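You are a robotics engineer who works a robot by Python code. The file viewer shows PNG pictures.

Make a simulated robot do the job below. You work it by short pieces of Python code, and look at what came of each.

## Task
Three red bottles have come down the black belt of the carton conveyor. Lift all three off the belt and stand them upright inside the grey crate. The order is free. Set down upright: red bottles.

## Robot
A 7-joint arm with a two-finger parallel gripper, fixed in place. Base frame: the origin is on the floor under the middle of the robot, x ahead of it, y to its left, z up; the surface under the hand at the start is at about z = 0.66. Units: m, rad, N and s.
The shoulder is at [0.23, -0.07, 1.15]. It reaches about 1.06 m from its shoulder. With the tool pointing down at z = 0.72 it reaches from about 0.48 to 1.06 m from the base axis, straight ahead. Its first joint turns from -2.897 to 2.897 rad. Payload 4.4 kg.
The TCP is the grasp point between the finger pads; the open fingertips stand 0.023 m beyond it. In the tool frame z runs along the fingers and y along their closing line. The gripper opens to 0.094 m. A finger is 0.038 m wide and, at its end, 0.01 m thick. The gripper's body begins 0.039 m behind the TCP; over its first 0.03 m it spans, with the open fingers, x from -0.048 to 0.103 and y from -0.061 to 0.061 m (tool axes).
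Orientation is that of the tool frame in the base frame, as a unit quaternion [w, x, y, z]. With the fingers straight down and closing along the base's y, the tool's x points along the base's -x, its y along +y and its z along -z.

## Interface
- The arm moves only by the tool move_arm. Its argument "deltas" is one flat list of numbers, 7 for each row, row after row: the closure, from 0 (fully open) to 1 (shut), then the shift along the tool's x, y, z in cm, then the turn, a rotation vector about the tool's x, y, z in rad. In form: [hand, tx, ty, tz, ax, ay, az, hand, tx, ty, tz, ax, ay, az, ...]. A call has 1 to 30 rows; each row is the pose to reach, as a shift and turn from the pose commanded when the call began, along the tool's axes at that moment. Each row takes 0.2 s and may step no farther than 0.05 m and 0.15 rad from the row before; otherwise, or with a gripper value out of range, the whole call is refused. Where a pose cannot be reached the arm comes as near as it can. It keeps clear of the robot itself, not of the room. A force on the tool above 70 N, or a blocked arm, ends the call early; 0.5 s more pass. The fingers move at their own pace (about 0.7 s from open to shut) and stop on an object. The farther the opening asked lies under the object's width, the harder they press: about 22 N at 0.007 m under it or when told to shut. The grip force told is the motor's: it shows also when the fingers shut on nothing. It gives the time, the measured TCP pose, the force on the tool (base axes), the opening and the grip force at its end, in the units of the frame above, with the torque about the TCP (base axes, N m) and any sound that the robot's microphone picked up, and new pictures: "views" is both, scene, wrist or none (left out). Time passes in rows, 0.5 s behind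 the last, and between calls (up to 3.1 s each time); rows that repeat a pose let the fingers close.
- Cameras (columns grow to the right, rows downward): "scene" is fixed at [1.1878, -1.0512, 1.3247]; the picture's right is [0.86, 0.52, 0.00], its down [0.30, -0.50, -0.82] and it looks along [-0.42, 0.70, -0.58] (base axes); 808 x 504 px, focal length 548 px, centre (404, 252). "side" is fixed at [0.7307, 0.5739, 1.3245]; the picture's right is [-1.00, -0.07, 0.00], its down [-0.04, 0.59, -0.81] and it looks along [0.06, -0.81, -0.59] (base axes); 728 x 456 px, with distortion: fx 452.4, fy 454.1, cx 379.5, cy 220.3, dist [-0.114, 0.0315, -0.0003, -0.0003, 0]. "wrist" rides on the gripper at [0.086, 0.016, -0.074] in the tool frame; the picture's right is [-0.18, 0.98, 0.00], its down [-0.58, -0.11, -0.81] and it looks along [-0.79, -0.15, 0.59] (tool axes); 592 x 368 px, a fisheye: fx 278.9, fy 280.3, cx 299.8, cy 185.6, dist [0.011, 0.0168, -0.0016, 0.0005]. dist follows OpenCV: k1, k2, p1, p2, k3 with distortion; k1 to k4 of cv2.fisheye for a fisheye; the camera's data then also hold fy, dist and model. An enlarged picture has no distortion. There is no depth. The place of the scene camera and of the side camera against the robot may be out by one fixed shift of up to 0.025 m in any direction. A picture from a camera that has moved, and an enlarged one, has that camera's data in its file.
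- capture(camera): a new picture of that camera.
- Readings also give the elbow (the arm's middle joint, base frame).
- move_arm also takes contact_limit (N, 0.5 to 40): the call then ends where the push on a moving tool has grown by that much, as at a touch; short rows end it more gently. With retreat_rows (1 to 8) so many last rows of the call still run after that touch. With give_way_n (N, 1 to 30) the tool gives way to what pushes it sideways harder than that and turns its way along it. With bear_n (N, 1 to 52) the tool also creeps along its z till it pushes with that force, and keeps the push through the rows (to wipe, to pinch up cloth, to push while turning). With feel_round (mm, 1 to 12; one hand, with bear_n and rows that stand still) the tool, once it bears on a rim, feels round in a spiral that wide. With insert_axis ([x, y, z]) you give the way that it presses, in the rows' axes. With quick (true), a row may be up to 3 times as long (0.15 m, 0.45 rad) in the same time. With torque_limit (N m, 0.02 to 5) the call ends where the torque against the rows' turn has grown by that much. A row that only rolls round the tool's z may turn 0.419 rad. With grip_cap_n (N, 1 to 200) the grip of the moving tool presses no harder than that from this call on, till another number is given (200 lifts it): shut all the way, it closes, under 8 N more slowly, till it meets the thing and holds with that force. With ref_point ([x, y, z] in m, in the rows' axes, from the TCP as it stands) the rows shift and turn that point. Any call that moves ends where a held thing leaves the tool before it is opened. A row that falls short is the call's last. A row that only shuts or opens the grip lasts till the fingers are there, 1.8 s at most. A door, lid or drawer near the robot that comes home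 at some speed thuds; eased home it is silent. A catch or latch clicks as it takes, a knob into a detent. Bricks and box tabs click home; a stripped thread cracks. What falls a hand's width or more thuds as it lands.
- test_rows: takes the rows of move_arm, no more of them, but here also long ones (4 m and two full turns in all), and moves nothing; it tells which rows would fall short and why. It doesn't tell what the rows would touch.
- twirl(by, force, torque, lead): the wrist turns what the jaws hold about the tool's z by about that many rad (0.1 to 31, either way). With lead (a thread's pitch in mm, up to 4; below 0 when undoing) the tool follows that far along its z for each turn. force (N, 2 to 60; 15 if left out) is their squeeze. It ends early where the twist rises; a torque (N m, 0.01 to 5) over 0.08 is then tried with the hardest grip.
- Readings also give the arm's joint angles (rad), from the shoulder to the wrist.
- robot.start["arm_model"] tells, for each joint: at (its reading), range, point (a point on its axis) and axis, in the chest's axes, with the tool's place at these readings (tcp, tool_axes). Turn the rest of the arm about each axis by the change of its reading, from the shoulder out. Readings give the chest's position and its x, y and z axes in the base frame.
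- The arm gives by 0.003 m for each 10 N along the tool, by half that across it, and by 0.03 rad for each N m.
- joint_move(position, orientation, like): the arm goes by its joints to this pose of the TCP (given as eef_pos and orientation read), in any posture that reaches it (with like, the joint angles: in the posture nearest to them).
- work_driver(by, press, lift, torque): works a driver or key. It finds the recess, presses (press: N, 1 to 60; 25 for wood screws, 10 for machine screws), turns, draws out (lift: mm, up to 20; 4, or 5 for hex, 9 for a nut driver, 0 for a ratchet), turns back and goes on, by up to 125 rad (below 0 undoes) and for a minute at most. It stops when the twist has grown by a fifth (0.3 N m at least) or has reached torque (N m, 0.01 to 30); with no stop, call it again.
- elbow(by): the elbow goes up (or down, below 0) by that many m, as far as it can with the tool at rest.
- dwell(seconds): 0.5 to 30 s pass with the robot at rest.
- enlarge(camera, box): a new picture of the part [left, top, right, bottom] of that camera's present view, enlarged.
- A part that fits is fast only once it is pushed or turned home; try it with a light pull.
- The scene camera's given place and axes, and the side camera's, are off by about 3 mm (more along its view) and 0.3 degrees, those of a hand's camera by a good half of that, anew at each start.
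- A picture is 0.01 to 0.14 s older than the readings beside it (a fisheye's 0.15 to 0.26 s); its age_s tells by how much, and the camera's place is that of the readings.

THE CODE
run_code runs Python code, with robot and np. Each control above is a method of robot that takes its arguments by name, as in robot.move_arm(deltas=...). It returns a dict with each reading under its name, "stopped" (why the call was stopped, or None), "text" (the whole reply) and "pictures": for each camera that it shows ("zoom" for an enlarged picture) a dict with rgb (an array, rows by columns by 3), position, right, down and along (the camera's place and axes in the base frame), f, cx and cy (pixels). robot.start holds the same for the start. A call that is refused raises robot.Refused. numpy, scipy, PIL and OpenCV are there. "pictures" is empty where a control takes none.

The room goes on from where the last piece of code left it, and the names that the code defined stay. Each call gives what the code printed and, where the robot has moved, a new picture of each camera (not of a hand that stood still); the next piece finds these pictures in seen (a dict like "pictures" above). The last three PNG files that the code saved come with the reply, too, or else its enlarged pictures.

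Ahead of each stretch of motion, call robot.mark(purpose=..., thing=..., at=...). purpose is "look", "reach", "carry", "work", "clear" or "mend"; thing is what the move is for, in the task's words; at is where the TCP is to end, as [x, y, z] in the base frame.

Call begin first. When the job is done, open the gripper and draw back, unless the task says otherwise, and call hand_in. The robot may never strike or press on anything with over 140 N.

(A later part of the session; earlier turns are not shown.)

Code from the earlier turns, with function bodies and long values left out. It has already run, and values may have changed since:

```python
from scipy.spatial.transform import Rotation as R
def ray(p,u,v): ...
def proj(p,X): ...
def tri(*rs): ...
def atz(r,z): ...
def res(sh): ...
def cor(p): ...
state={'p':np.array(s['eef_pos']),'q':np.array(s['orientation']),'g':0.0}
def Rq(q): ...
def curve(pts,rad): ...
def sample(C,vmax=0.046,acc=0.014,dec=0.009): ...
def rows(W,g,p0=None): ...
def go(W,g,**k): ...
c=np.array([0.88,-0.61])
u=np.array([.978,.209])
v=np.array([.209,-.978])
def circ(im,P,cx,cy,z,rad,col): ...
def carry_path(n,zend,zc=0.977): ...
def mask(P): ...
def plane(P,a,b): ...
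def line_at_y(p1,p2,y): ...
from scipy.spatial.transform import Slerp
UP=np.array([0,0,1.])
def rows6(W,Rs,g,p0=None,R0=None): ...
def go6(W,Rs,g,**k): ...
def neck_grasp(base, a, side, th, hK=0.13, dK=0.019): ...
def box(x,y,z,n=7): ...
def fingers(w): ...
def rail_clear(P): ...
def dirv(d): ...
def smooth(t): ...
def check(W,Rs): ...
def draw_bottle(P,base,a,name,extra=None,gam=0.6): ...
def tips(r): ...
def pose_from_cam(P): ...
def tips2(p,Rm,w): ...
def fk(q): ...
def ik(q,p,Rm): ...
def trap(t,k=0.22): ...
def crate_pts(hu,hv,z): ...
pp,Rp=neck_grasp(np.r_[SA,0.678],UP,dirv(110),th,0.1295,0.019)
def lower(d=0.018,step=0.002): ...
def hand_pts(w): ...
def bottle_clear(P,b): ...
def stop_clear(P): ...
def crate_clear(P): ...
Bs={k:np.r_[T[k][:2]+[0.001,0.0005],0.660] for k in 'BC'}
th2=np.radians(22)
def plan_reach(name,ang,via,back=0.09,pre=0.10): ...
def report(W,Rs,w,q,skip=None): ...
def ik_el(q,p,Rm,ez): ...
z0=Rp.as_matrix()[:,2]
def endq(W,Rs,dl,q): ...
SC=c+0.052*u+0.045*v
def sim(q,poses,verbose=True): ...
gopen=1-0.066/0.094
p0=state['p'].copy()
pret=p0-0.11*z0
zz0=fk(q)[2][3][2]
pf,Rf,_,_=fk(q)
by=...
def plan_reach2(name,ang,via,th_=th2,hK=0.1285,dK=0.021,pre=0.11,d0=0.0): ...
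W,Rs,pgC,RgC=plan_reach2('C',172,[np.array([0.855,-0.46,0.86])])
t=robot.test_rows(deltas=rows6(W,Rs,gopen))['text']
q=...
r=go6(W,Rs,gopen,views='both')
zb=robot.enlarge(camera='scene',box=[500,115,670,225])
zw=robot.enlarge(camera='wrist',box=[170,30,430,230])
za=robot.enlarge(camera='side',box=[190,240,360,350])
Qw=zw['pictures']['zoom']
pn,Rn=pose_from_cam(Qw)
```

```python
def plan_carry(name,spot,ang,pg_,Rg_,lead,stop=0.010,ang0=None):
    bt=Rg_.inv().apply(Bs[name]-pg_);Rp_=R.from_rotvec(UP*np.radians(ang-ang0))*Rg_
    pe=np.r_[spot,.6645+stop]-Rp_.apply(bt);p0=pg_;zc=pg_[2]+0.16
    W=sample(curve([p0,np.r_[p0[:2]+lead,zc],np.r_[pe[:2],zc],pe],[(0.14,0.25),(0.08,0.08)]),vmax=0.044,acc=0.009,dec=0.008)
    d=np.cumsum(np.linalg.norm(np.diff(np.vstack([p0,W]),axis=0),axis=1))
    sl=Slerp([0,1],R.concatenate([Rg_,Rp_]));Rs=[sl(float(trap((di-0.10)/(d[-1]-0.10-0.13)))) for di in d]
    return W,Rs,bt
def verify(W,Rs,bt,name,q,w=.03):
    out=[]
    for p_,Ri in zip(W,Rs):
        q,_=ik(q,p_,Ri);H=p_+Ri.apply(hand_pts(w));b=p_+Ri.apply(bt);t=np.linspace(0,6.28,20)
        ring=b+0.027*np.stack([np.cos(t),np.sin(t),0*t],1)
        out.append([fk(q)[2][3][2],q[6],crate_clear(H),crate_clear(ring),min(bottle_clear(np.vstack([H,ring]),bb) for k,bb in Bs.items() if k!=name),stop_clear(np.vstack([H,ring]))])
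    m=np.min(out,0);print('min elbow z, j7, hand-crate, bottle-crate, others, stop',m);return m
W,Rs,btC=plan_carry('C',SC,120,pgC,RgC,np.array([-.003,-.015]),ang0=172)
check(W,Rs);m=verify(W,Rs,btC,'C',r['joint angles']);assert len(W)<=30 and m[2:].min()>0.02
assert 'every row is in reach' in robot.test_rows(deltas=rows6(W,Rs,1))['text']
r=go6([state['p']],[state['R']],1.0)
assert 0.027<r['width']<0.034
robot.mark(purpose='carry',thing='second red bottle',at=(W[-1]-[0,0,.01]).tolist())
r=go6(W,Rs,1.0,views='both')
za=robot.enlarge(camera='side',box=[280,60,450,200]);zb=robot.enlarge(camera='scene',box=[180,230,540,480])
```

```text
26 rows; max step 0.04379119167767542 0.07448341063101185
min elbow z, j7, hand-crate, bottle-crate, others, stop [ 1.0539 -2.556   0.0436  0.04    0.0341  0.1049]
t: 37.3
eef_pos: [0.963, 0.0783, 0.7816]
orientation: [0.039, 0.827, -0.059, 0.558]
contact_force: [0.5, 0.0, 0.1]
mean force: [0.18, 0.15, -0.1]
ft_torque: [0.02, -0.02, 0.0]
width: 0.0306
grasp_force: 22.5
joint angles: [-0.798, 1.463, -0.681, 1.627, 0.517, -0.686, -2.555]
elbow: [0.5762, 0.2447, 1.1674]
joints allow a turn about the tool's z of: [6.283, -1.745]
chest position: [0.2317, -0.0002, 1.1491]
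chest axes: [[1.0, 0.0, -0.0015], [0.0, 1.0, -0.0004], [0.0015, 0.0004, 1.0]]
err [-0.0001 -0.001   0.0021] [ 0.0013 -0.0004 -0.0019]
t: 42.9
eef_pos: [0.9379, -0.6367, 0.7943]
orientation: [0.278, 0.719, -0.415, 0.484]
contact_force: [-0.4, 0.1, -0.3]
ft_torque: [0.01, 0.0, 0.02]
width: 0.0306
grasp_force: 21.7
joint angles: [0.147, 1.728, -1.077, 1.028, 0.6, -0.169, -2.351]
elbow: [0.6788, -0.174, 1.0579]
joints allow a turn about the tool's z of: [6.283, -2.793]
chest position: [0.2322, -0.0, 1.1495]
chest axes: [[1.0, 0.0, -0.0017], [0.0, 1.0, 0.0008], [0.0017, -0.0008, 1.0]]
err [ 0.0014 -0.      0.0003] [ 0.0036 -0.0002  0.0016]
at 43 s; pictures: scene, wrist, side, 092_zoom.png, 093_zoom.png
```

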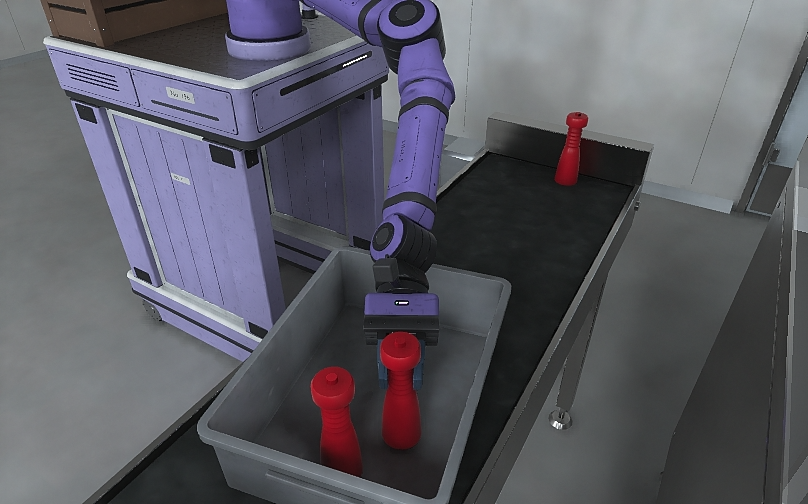

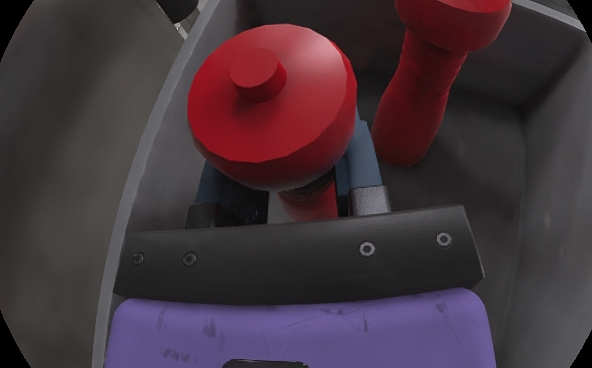

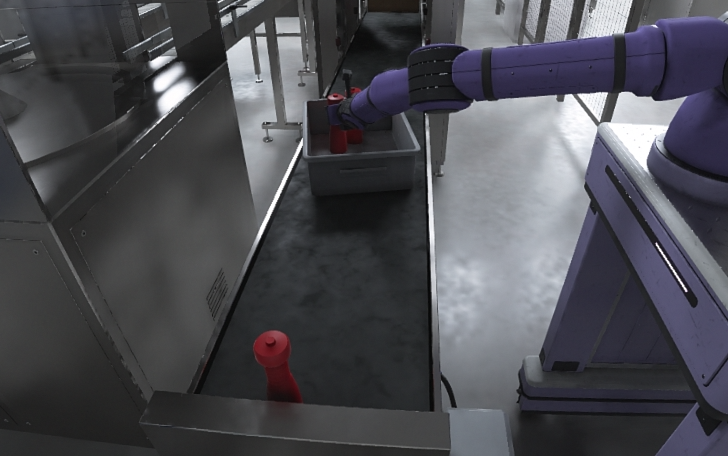

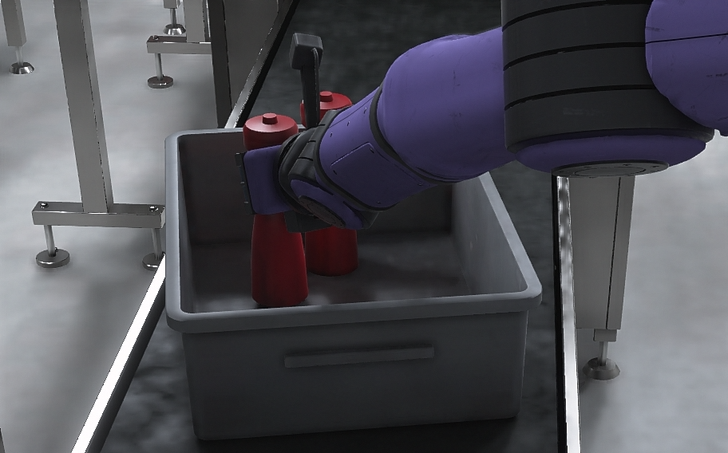

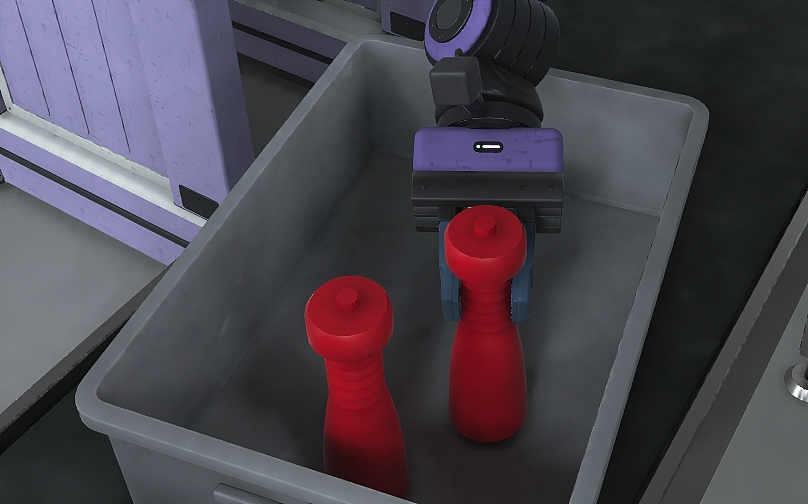

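```python
pc0,Rc0=state['p'].copy(),state['R']
r=lower(0.014)
if r['stopped']: state['p']=np.r_[pc0[:2],r['eef_pos'][2]];state['R']=Rc0
Bs['C']=np.r_[SC,.6645]
for ang in (180,190,200,210):
    pg_,Rg_=neck_grasp(Bs['B'],UP,dirv(ang),th2,.130,.020)
    print(ang,[round(stop_clear(pg_+Rg_.apply(np.vstack([hand_pts(w),fingers(w)]))),4) for w in (.052,.056,.06)])
zb=robot.enlarge(camera='scene',box=[520,100,670,200]);za=robot.enlarge(camera='side',box=[130,310,360,456])
```

```text
t: 44.7
eef_pos: [0.9366, -0.64, 0.7843]
orientation: [0.279, 0.718, -0.415, 0.484]
contact_force: [0.0, 0.7, -1.1]
ft_torque: [-0.02, 0.03, 0.01]
width: 0.0306
grasp_force: 21.6
joint angles: [0.148, 1.751, -1.096, 1.011, 0.618, -0.161, -2.34]
elbow: [0.6784, -0.1728, 1.0462]
joints allow a turn about the tool's z of: [6.283, -2.793]
chest position: [0.2322, -0.0, 1.1495]
chest axes: [[1.0, 0.0, -0.0016], [0.0, 1.0, 0.0008], [0.0016, -0.0008, 1.0]]
stopped in row 6: the force on the tool changed by as much as was asked; the commanded pose now lies on the row's line, as far along as the tool got
err [ 0.0001 -0.0033  0.0043] [ 0.0016 -0.0003 -0.0002]
180 [np.float64(0.0027), np.float64(0.0007), np.float64(0.0003)]
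190 [np.float64(0.0055), np.float64(0.0036), np.float64(0.0016)]
200 [np.float64(0.0068), np.float64(0.005), np.float64(0.0031)]
210 [np.float64(0.0081), np.float64(0.0064), np.float64(0.0046)]
at 45 s; pictures: scene, wrist, side, 096_zoom.png, 097_zoom.png
```

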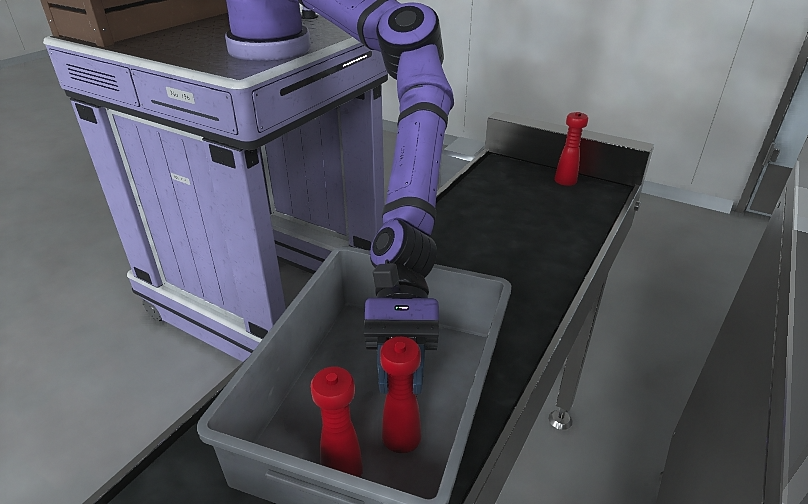

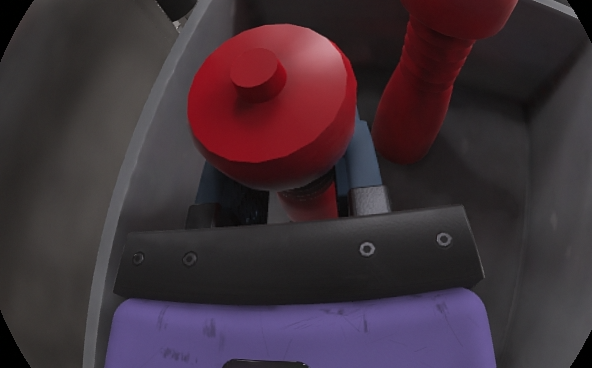

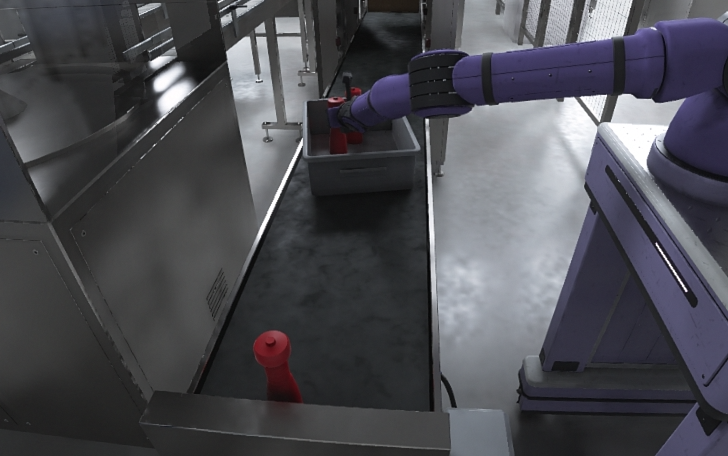

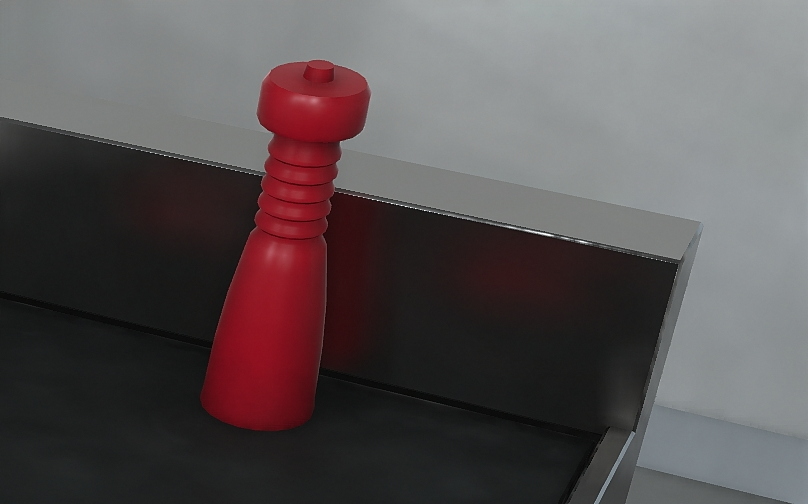

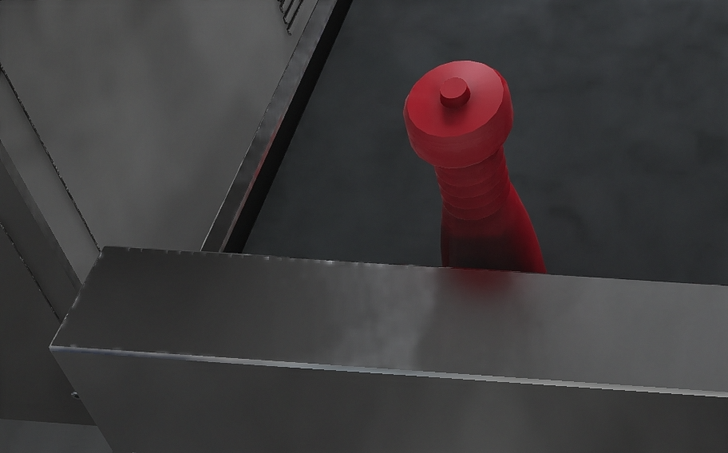

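```python
def plan_reach3(name,ang,via,hK,dK,back=0.11,pre=0.11):
    pg,Rg=neck_grasp(Bs[name],UP,dirv(ang),th2,hK,dK);z1=Rg.as_matrix()[:,2];z0=state['R'].as_matrix()[:,2];p0=state['p']
    C_=curve([p0,p0-back*z0]+via+[pg-pre*z1,pg],[(0.05,0.08)]+[(0.12,0.12)]*len(via)+[(0.09,0.05)])
    W=sample(C_,vmax=0.047,acc=0.011,dec=0.007)
    d=np.cumsum(np.linalg.norm(np.diff(np.vstack([p0,W]),axis=0),axis=1))
    sl=Slerp([0,1],R.concatenate([state['R'],Rg]));Rs=[sl(float(trap((di-0.10)/(d[-1]-0.10-0.09)))) for di in d]
    return W,Rs,pg,Rg
W,Rs,pgB,RgB=plan_reach3('B',208,[np.array([0.865,-0.44,0.86])],.1295,.020);check(W,Rs);report(W,Rs,.053,r['joint angles'])
print(robot.test_rows(deltas=rows6(W,Rs,0.4))['text'])
```

```text
25 rows; max step 0.046824874226847196 0.12664662317319392
[ 0.934 -0.632  0.787] [ 0.13  1.75 -1.1   1.03  0.62 -0.17 -2.34] elb [ 0.68 -0.17  1.05] {'B': 0.623, 'C': 0.01, 'A': 0.04} 0.694 0.038
[ 0.926 -0.618  0.793] [ 0.1   1.71 -1.05  1.11  0.59 -0.21 -2.34] elb [ 0.68 -0.15  1.06] {'B': 0.61, 'C': 0.01, 'A': 0.051} 0.681 0.033
[ 0.913 -0.596  0.803] [ 0.05  1.66 -1.01  1.24  0.54 -0.27 -2.33] elb [ 0.69 -0.13  1.09] {'B': 0.588, 'C': 0.013, 'A': 0.066} 0.661 0.034
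[ 0.896 -0.564  0.818] [-0.02  1.6  -0.97  1.38  0.51 -0.34 -2.32] elb [ 0.7  -0.1   1.11] {'B': 0.559, 'C': 0.043, 'A': 0.099} 0.631 0.044
[ 0.882 -0.522  0.833] [-0.1   1.54 -0.94  1.53  0.49 -0.39 -2.3 ] elb [ 0.7  -0.06  1.14] {'B': 0.522, 'C': 0.083, 'A': 0.143} 0.593 0.039
[ 0.872 -0.478  0.847] [-0.17  1.49 -0.92  1.65  0.45 -0.47 -2.29] elb [ 0.7  -0.02  1.16] {'B': 0.486, 'C': 0.123, 'A': 0.187} 0.557 0.041
[ 0.866 -0.433  0.853] [-0.24  1.44 -0.88  1.76  0.4  -0.57 -2.28] elb [0.69 0.01 1.18] {'B': 0.454, 'C': 0.164, 'A': 0.232} 0.521 0.049
[ 0.86  -0.386  0.855] [-0.29  1.41 -0.85  1.85  0.33 -0.7  -2.27] elb [0.68 0.03 1.2 ] {'B': 0.428, 'C': 0.205, 'A': 0.277} 0.487 0.048
[ 0.855 -0.34   0.853] [-0.34  1.39 -0.83  1.93  0.27 -0.82 -2.26] elb [0.68 0.06 1.21] {'B': 0.405, 'C': 0.248, 'A': 0.322} 0.456 0.058
[ 0.85  -0.293  0.851] [-0.4   1.38 -0.81  1.99  0.22 -0.93 -2.26] elb [0.67 0.08 1.21] {'B': 0.382, 'C': 0.292, 'A': 0.368} 0.428 0.09
[ 0.845 -0.247  0.848] [-0.46  1.38 -0.79  2.04  0.18 -1.04 -2.27] elb [0.66 0.11 1.21] {'B': 0.357, 'C': 0.338, 'A': 0.416} 0.399 0.13
[ 0.84  -0.2    0.845] [-0.51  1.38 -0.78  2.08  0.14 -1.13 -2.28] elb [0.65 0.13 1.21] {'B': 0.324, 'C': 0.385, 'A': 0.463} 0.372 0.173
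[ 0.835 -0.154  0.842] [-0.57  1.38 -0.76  2.11  0.11 -1.21 -2.29] elb [0.64 0.16 1.21] {'B': 0.287, 'C': 0.433, 'A': 0.506} 0.343 0.217
[ 0.83  -0.107  0.839] [-0.63  1.38 -0.75  2.13  0.07 -1.28 -2.31] elb [0.62 0.18 1.21] {'B': 0.25, 'C': 0.473, 'A': 0.547} 0.305 0.256
[ 0.826 -0.061  0.836] [-0.68  1.39 -0.74  2.14  0.03 -1.33 -2.33] elb [0.61 0.2  1.21] {'B': 0.212, 'C': 0.513, 'A': 0.588} 0.265 0.295
[ 0.821 -0.014  0.833] [-0.74  1.39 -0.73  2.14 -0.01 -1.38 -2.36] elb [0.59 0.22 1.2 ] {'B': 0.168, 'C': 0.554, 'A': 0.628} 0.226 0.334
[0.816 0.032 0.83 ] [-0.79  1.39 -0.72  2.13 -0.05 -1.41 -2.38] elb [0.58 0.24 1.2 ] {'B': 0.128, 'C': 0.593, 'A': 0.66} 0.187 0.371
[0.811 0.079 0.827] [-0.85  1.38 -0.71  2.11 -0.06 -1.41 -2.4 ] elb [0.56 0.26 1.21] {'B': 0.094, 'C': 0.626, 'A': 0.692} 0.141 0.404
[0.812 0.124 0.821] [-0.9   1.37 -0.69  2.07 -0.04 -1.36 -2.42] elb [0.54 0.28 1.21] {'B': 0.068, 'C': 0.659, 'A': 0.727} 0.097 0.438
[0.824 0.159 0.813] [-0.93  1.38 -0.67  2.   -0.02 -1.28 -2.43] elb [0.53 0.29 1.21] {'B': 0.043, 'C': 0.686, 'A': 0.756} 0.061 0.466
[0.846 0.179 0.802] [-0.93  1.4  -0.66  1.92 -0.01 -1.21 -2.43] elb [0.53 0.29 1.2 ] {'B': 0.018, 'C': 0.698, 'A': 0.77} 0.038 0.479
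[0.866 0.19  0.793] [-0.91  1.42 -0.66  1.85 -0.01 -1.16 -2.43] elb [0.54 0.28 1.19] {'B': 0.01, 'C': 0.703, 'A': 0.777} 0.025 0.484
[0.881 0.198 0.786] [-0.9   1.43 -0.66  1.79 -0.01 -1.13 -2.43] elb [0.54 0.28 1.18] {'B': 0.01, 'C': 0.706, 'A': 0.781} 0.016 0.487
[0.89  0.203 0.782] [-0.89  1.44 -0.66  1.76 -0.01 -1.11 -2.43] elb [0.54 0.28 1.18] {'B': 0.01, 'C': 0.709, 'A': 0.785} 0.011 0.49
[0.893 0.204 0.78 ] [-0.89  1.45 -0.66  1.74 -0.01 -1.1  -2.43] elb [0.54 0.28 1.18] {'B': 0.01, 'C': 0.71, 'A': 0.786} 0.009 0.49
every row is in reach
at 45 s; pictures: scene, wrist, side
```

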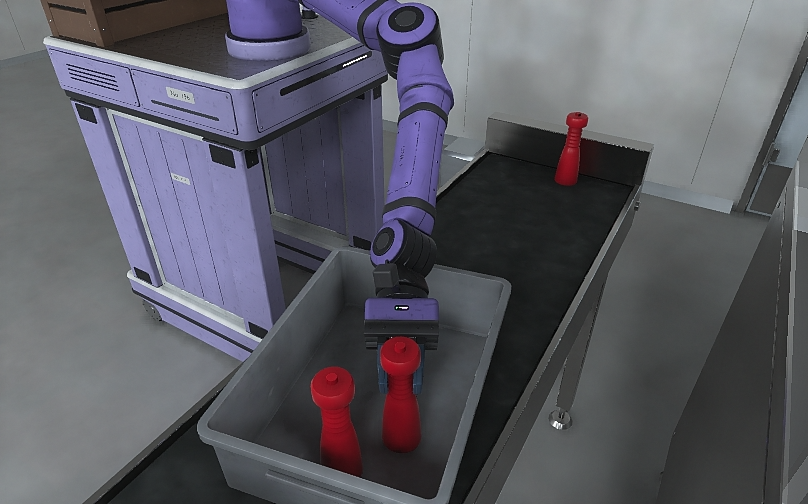

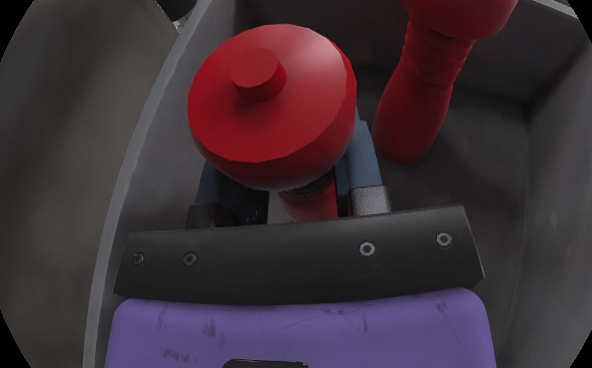

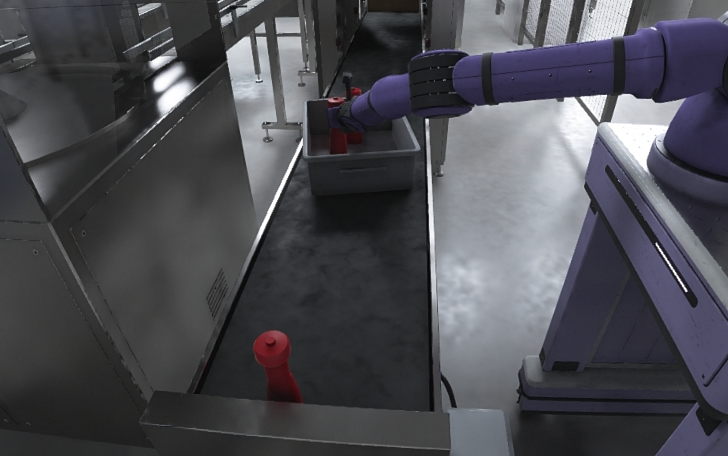

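```python
robot.mark(purpose='clear',thing='second red bottle',at=state['p'].tolist())
r=go6([state['p']],[state['R']],gopen)
assert r['width']>0.06
robot.mark(purpose='reach',thing='third red bottle',at=pgB.tolist())
gB=1-0.055/0.094
r=go6(W,Rs,[gopen]*8+[gB]*(len(W)-8),views='both')
zb=robot.enlarge(camera='scene',box=[490,90,660,200]);zw=robot.enlarge(camera='wrist',box=[170,30,430,230]);za=robot.enlarge(camera='side',box=[200,300,400,430])
```

```text
t: 45.6
eef_pos: [0.937, -0.6398, 0.7846]
orientation: [0.278, 0.719, -0.415, 0.483]
contact_force: [-0.1, 0.0, -0.3]
mean force: [-0.03, -0.06, -0.35]
ft_torque: [0.04, -0.01, 0.0]
width: 0.0658
grasp_force: 0.1
joint angles: [0.148, 1.751, -1.096, 1.011, 0.616, -0.159, -2.34]
elbow: [0.6784, -0.1728, 1.0462]
joints allow a turn about the tool's z of: [6.283, -2.793]
chest position: [0.2322, -0.0, 1.1495]
chest axes: [[1.0, 0.0, -0.0016], [0.0, 1.0, 0.0008], [0.0016, -0.0008, 1.0]]
err [ 0.0005 -0.0031  0.0003] [0.0044 0.0012 0.001 ]
t: 51.5
eef_pos: [0.8938, 0.205, 0.7819]
orientation: [-0.133, 0.805, 0.199, 0.542]
contact_force: [0.2, 0.1, -1.0]
ft_torque: [-0.03, -0.02, 0.0]
width: 0.0544
grasp_force: 0.1
joint angles: [-0.895, 1.436, -0.661, 1.751, -0.007, -1.094, -2.428]
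elbow: [0.5397, 0.2783, 1.1805]
joints allow a turn about the tool's z of: [6.283, -1.222]
chest position: [0.2299, 0.0004, 1.15]
chest axes: [[1.0, 0.0, -0.0015], [0.0, 1.0, -0.0004], [0.0015, 0.0004, 1.0]]
err [0.0007 0.0006 0.0014] [-0.0024  0.0011 -0.0051]
at 52 s; pictures: scene, wrist, side, 103_zoom.png, 104_zoom.png, 105_zoom.png
```

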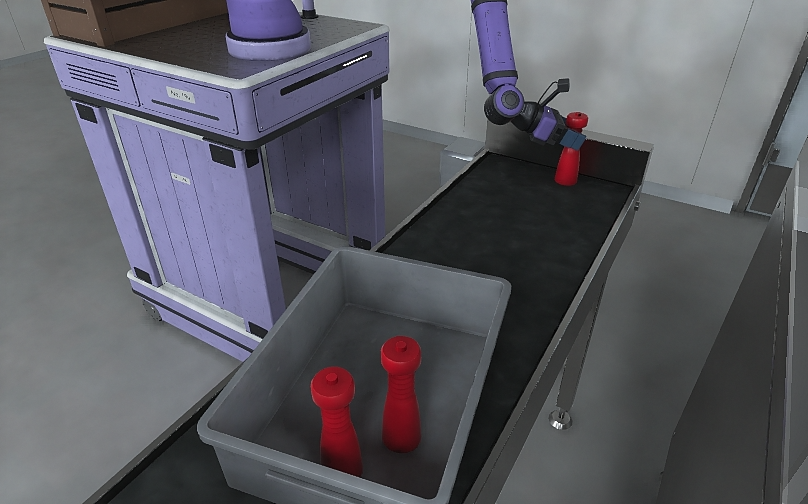

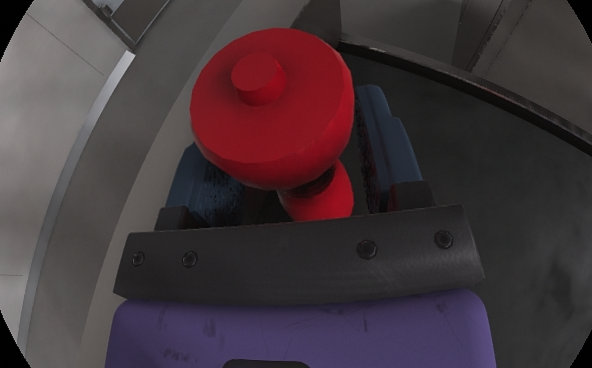

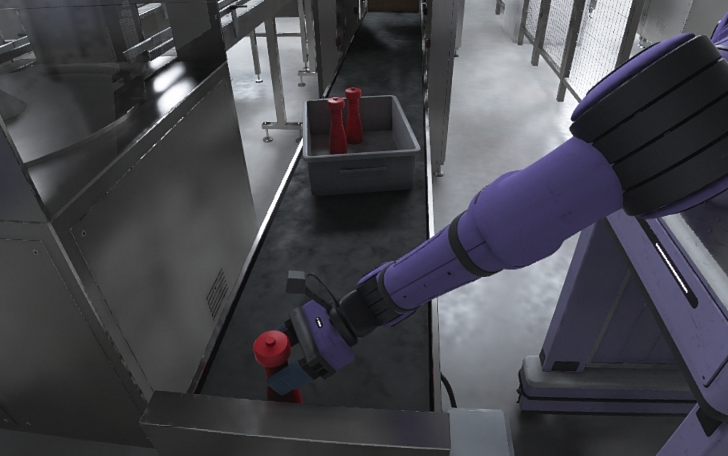

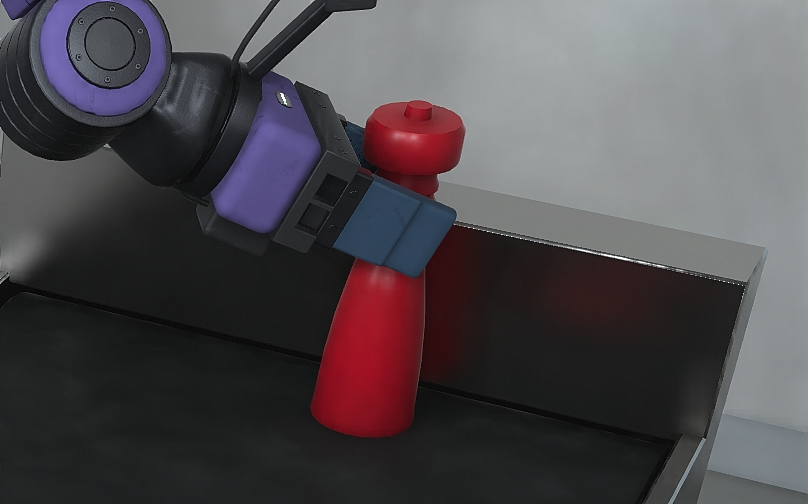

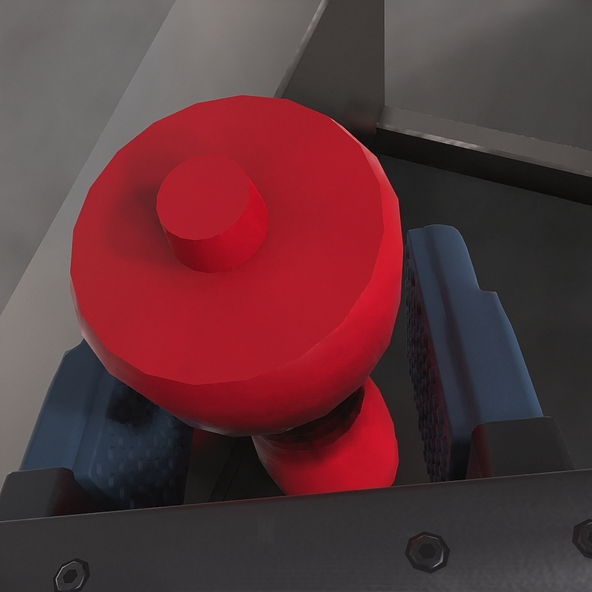

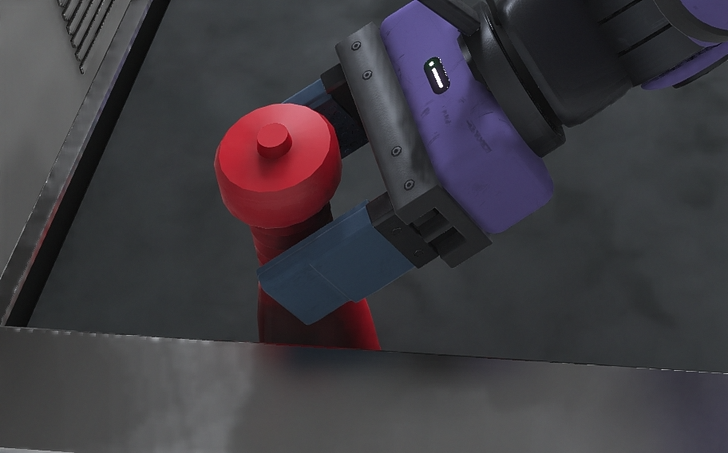

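```python
SB=c-0.048*u+0.04*v
W,Rs,btB=plan_carry('B',SB,103,pgB,RgB,np.array([-.003,-.02]),ang0=208)
check(W,Rs);m=verify(list(W)+[W[-1]-[0,0,.012]],Rs+[Rs[-1]],btB,'B',r['joint angles']);assert len(W)<=30 and m[2:5].min()>0.02 and m[5]>0.012
assert 'every row is in reach' in robot.test_rows(deltas=rows6(W,Rs,1))['text']
r=go6([state['p']],[state['R']],1.0)
assert 0.027<r['width']<0.034
robot.mark(purpose='carry',thing='third red bottle',at=(W[-1]-[0,0,.01]).tolist())
r=go6(W,Rs,1.0,views='both')
za=robot.enlarge(camera='side',box=[280,60,450,200]);zb=robot.enlarge(camera='scene',box=[180,230,540,480])
```

```text
30 rows; max step 0.04254836630034313 0.12152518058833578
min elbow z, j7, hand-crate, bottle-crate, others, stop [ 1.0086 -2.4259  0.0268  0.04    0.0324  0.0174]
t: 52.5
eef_pos: [0.8942, 0.2052, 0.7815]
orientation: [-0.134, 0.804, 0.199, 0.544]
contact_force: [0.3, 0.2, -0.1]
mean force: [-0.12, 0.08, 0.14]
ft_torque: [0.0, -0.02, 0.0]
width: 0.0299
grasp_force: 22.1
joint angles: [-0.894, 1.44, -0.66, 1.749, -0.002, -1.1, -2.429]
elbow: [0.541, 0.2797, 1.18]
joints allow a turn about the tool's z of: [6.283, -1.222]
chest position: [0.2299, 0.0004, 1.15]
chest axes: [[1.0, 0.0, -0.0015], [0.0, 1.0, -0.0005], [0.0015, 0.0005, 1.0]]
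err [0.0011 0.0008 0.001 ] [ 0.0003 -0.0028 -0.0041]
t: 59.4
eef_pos: [0.8409, -0.6515, 0.7952]
orientation: [0.347, 0.647, -0.518, 0.438]
contact_force: [-0.1, -0.1, -0.1]
ft_torque: [0.0, 0.0, -0.01]
width: 0.0299
grasp_force: 22.0
joint angles: [0.042, 1.815, -1.243, 1.236, 0.546, -0.002, -1.974]
elbow: [0.6773, -0.1292, 1.024]
joints allow a turn about the tool's z of: [6.283, -4.363]
chest position: [0.2315, -0.0005, 1.1492]
chest axes: [[1.0, 0.0, -0.0016], [0.0, 1.0, 0.0008], [0.0016, -0.0008, 1.0]]
err [ 0.0014 -0.0006  0.0002] [ 0.0015 -0.0045 -0.0031]
at 59 s; pictures: scene, wrist, side, 110_zoom.png, 111_zoom.png
```

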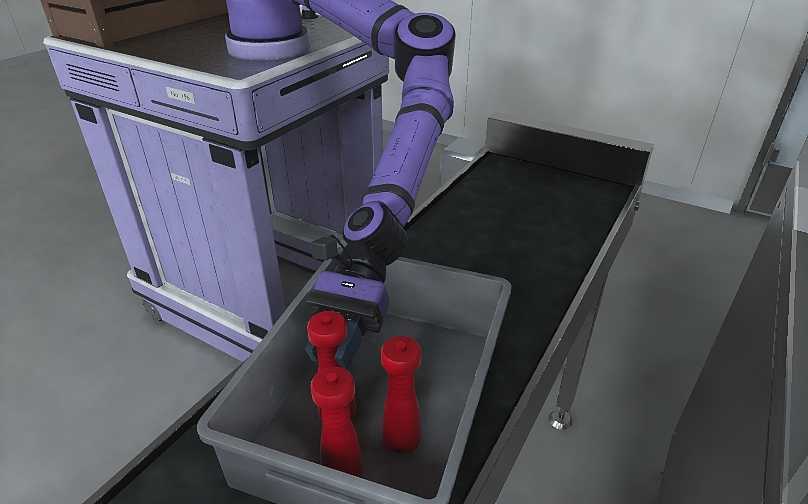

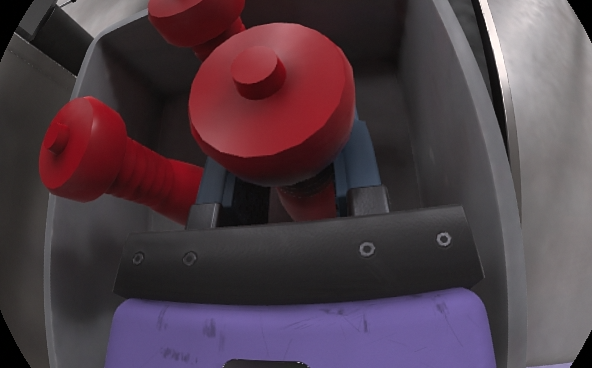

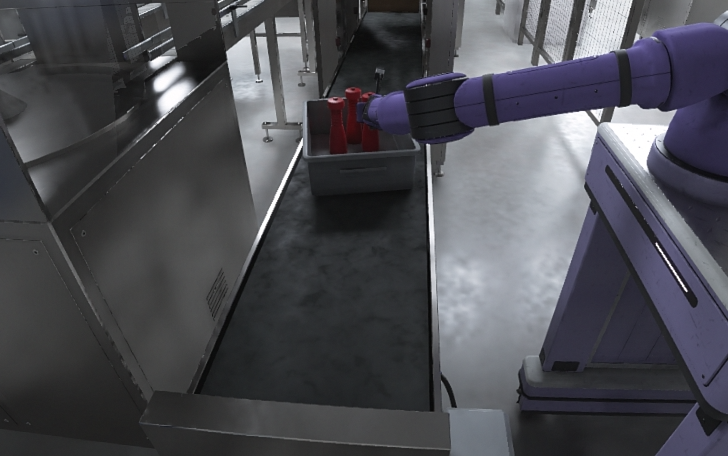

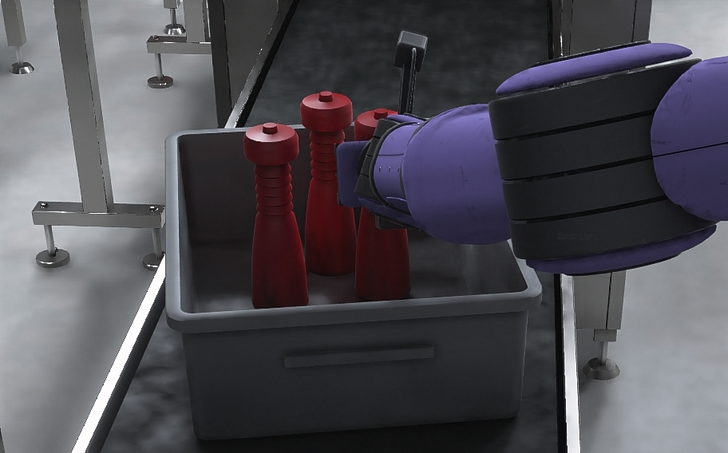

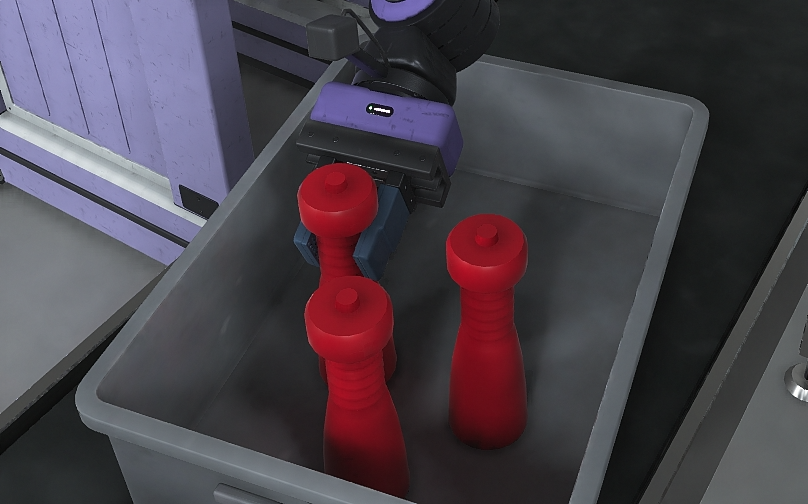

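```python
pc0,Rc0=state['p'].copy(),state['R']
r=lower(0.014)
if r['stopped']: state['p']=np.r_[pc0[:2],r['eef_pos'][2]];state['R']=Rc0
Bs['B']=np.r_[SB,.6645]
```

```text
t: 61.3
eef_pos: [0.8403, -0.6511, 0.7868]
orientation: [0.347, 0.647, -0.518, 0.438]
contact_force: [0.3, -0.5, -1.3]
ft_torque: [0.0, -0.01, 0.02]
width: 0.0299
grasp_force: 22.6
joint angles: [0.044, 1.836, -1.253, 1.223, 0.552, 0.003, -1.958]
elbow: [0.6738, -0.1273, 1.0127]
joints allow a turn about the tool's z of: [6.283, -4.363]
chest position: [0.2315, -0.0005, 1.1492]
chest axes: [[1.0, 0.0, -0.0016], [0.0, 1.0, 0.0008], [0.0016, -0.0008, 1.0]]
stopped in row 7: the force on the tool changed by as much as was asked; the commanded pose now lies on the row's line, as far along as the tool got
err [ 0.0008 -0.0002  0.0058] [ 0.0015 -0.0045 -0.0031]
at 61 s; pictures: scene, wrist, side
```

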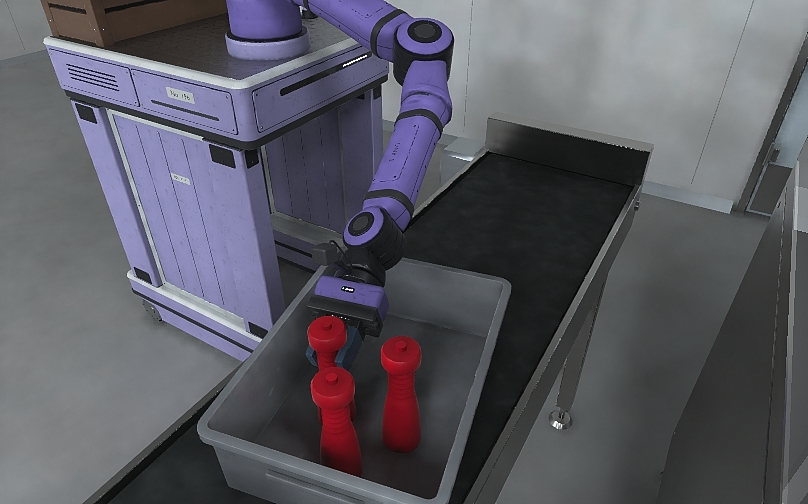

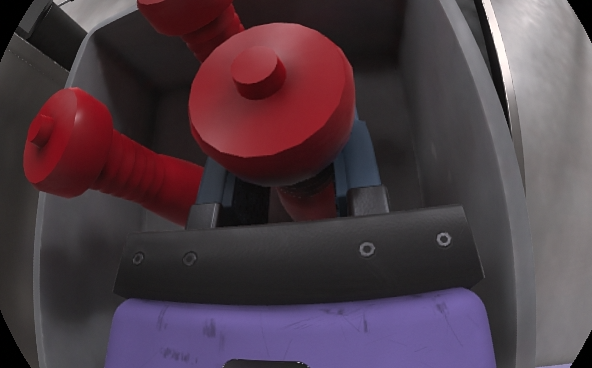

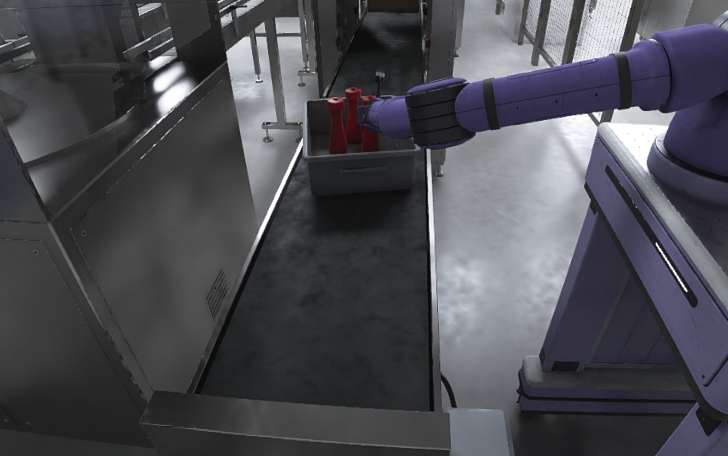

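```python
p0=state['p'].copy();z0=state['R'].as_matrix()[:,2];pe=p0-0.19*z0+[0,0,.07]
W=np.vstack([p0,sample(curve([p0,p0-0.10*z0,pe],[(0.04,0.06)]),acc=0.011,dec=0.011)]);Rs=[state['R']]*len(W);check(W,Rs)
g=[gopen if np.linalg.norm(w-p0)<0.07 else 0.0 for w in W]
for w,gi in zip(W,g):
    H=w+state['R'].apply(hand_pts(.094*(1-gi)));assert crate_clear(H)>0.02 and min(bottle_clear(H,b) for b in Bs.values())>0.007
robot.mark(purpose='clear',thing='third red bottle',at=pe.tolist())
r=go6(W,Rs,g,views='both')
za=robot.enlarge(camera='side',box=[280,70,450,205]);zb=robot.enlarge(camera='scene',box=[170,230,540,504])
for P,nm in ((cor(za['pictures']['zoom']),'a.png'),(cor(zb['pictures']['zoom']),'b.png')):
    t=np.linspace(0,6.28,14)
    ex=np.vstack([crate_pts(.137,.188,.778)]+[b+np.stack([rr*np.cos(t),rr*np.sin(t),h+0*t],1) for b in Bs.values() for rr,h in ((.027,0),(.024,.164))])
    draw_bottle(P,Bs['B'],UP,nm,ex)
```

```text
11 rows; max step 0.040679651261747246 0.0
t: 64.5
eef_pos: [0.8, -0.4802, 0.9293]
orientation: [0.347, 0.649, -0.517, 0.438]
contact_force: [0.1, 0.9, 0.3]
ft_torque: [-0.01, -0.01, -0.03]
width: 0.094
grasp_force: 0.1
joint angles: [-0.339, 1.489, -1.145, 1.824, 0.377, -0.127, -1.969]
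elbow: [0.681, 0.0476, 1.1704]
joints allow a turn about the tool's z of: [6.283, -2.967]
chest position: [0.2314, 0.0, 1.1492]
chest axes: [[1.0, 0.0001, -0.0016], [-0.0001, 1.0, 0.0004], [0.0016, -0.0004, 1.0]]
err [ 0.0001 -0.0009  0.0013] [ 0.002  -0.0021  0.0002]
at 64 s; pictures: scene, wrist, side, a.png, b.png
```

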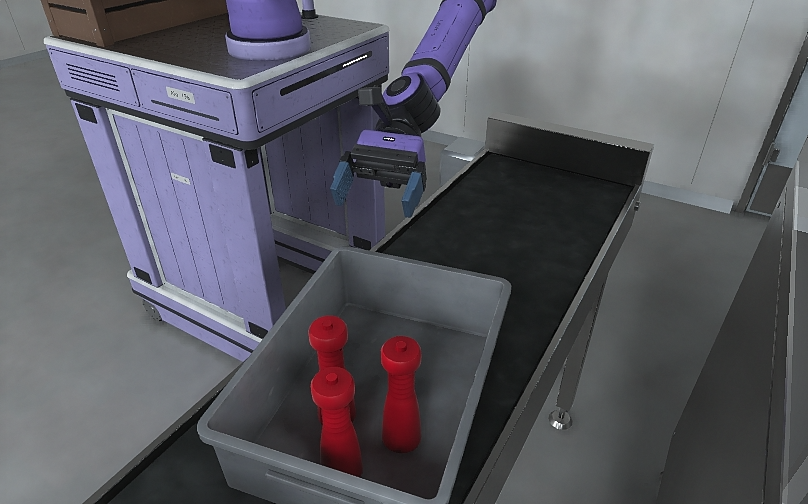

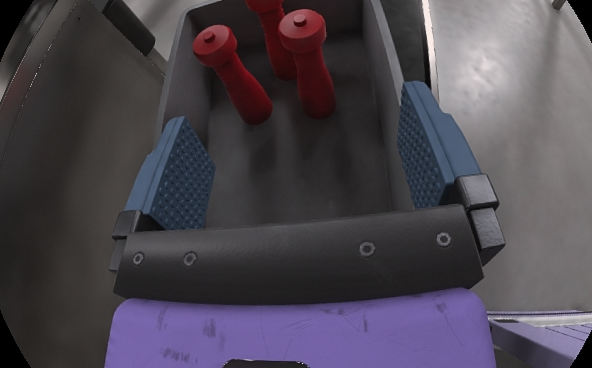

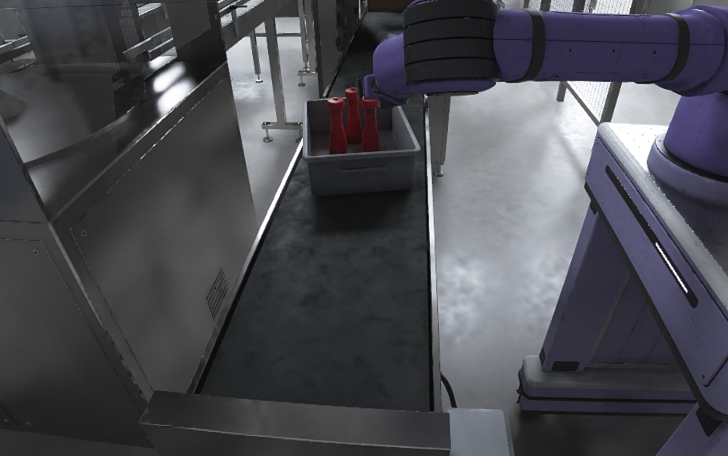

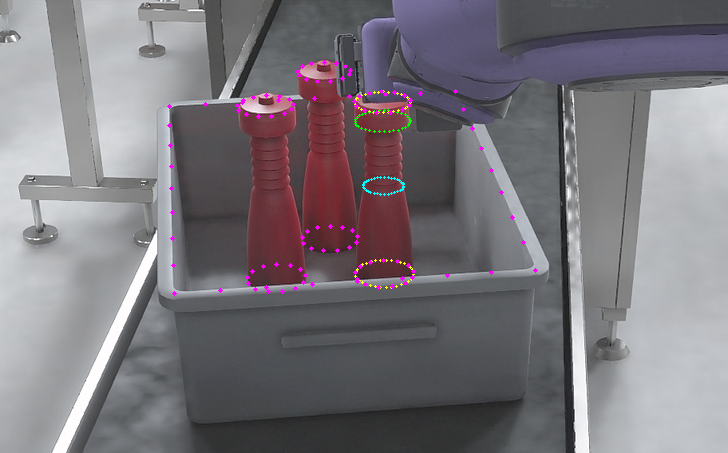

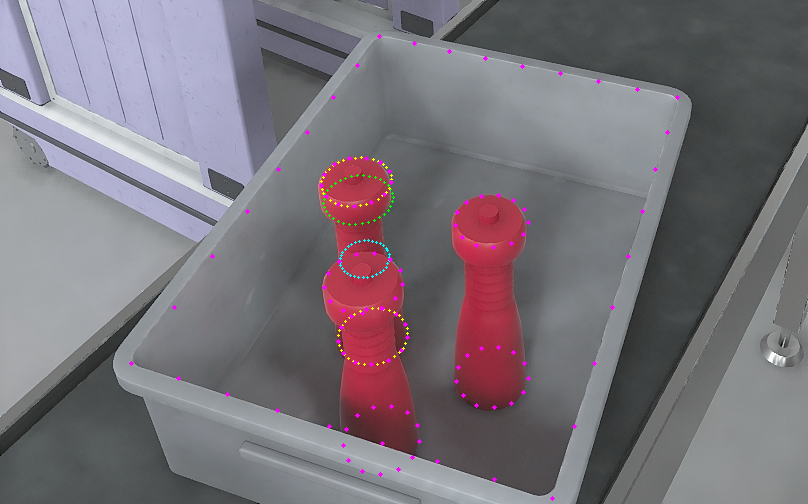

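Request:
hand_in()

```text
Handed in.
```

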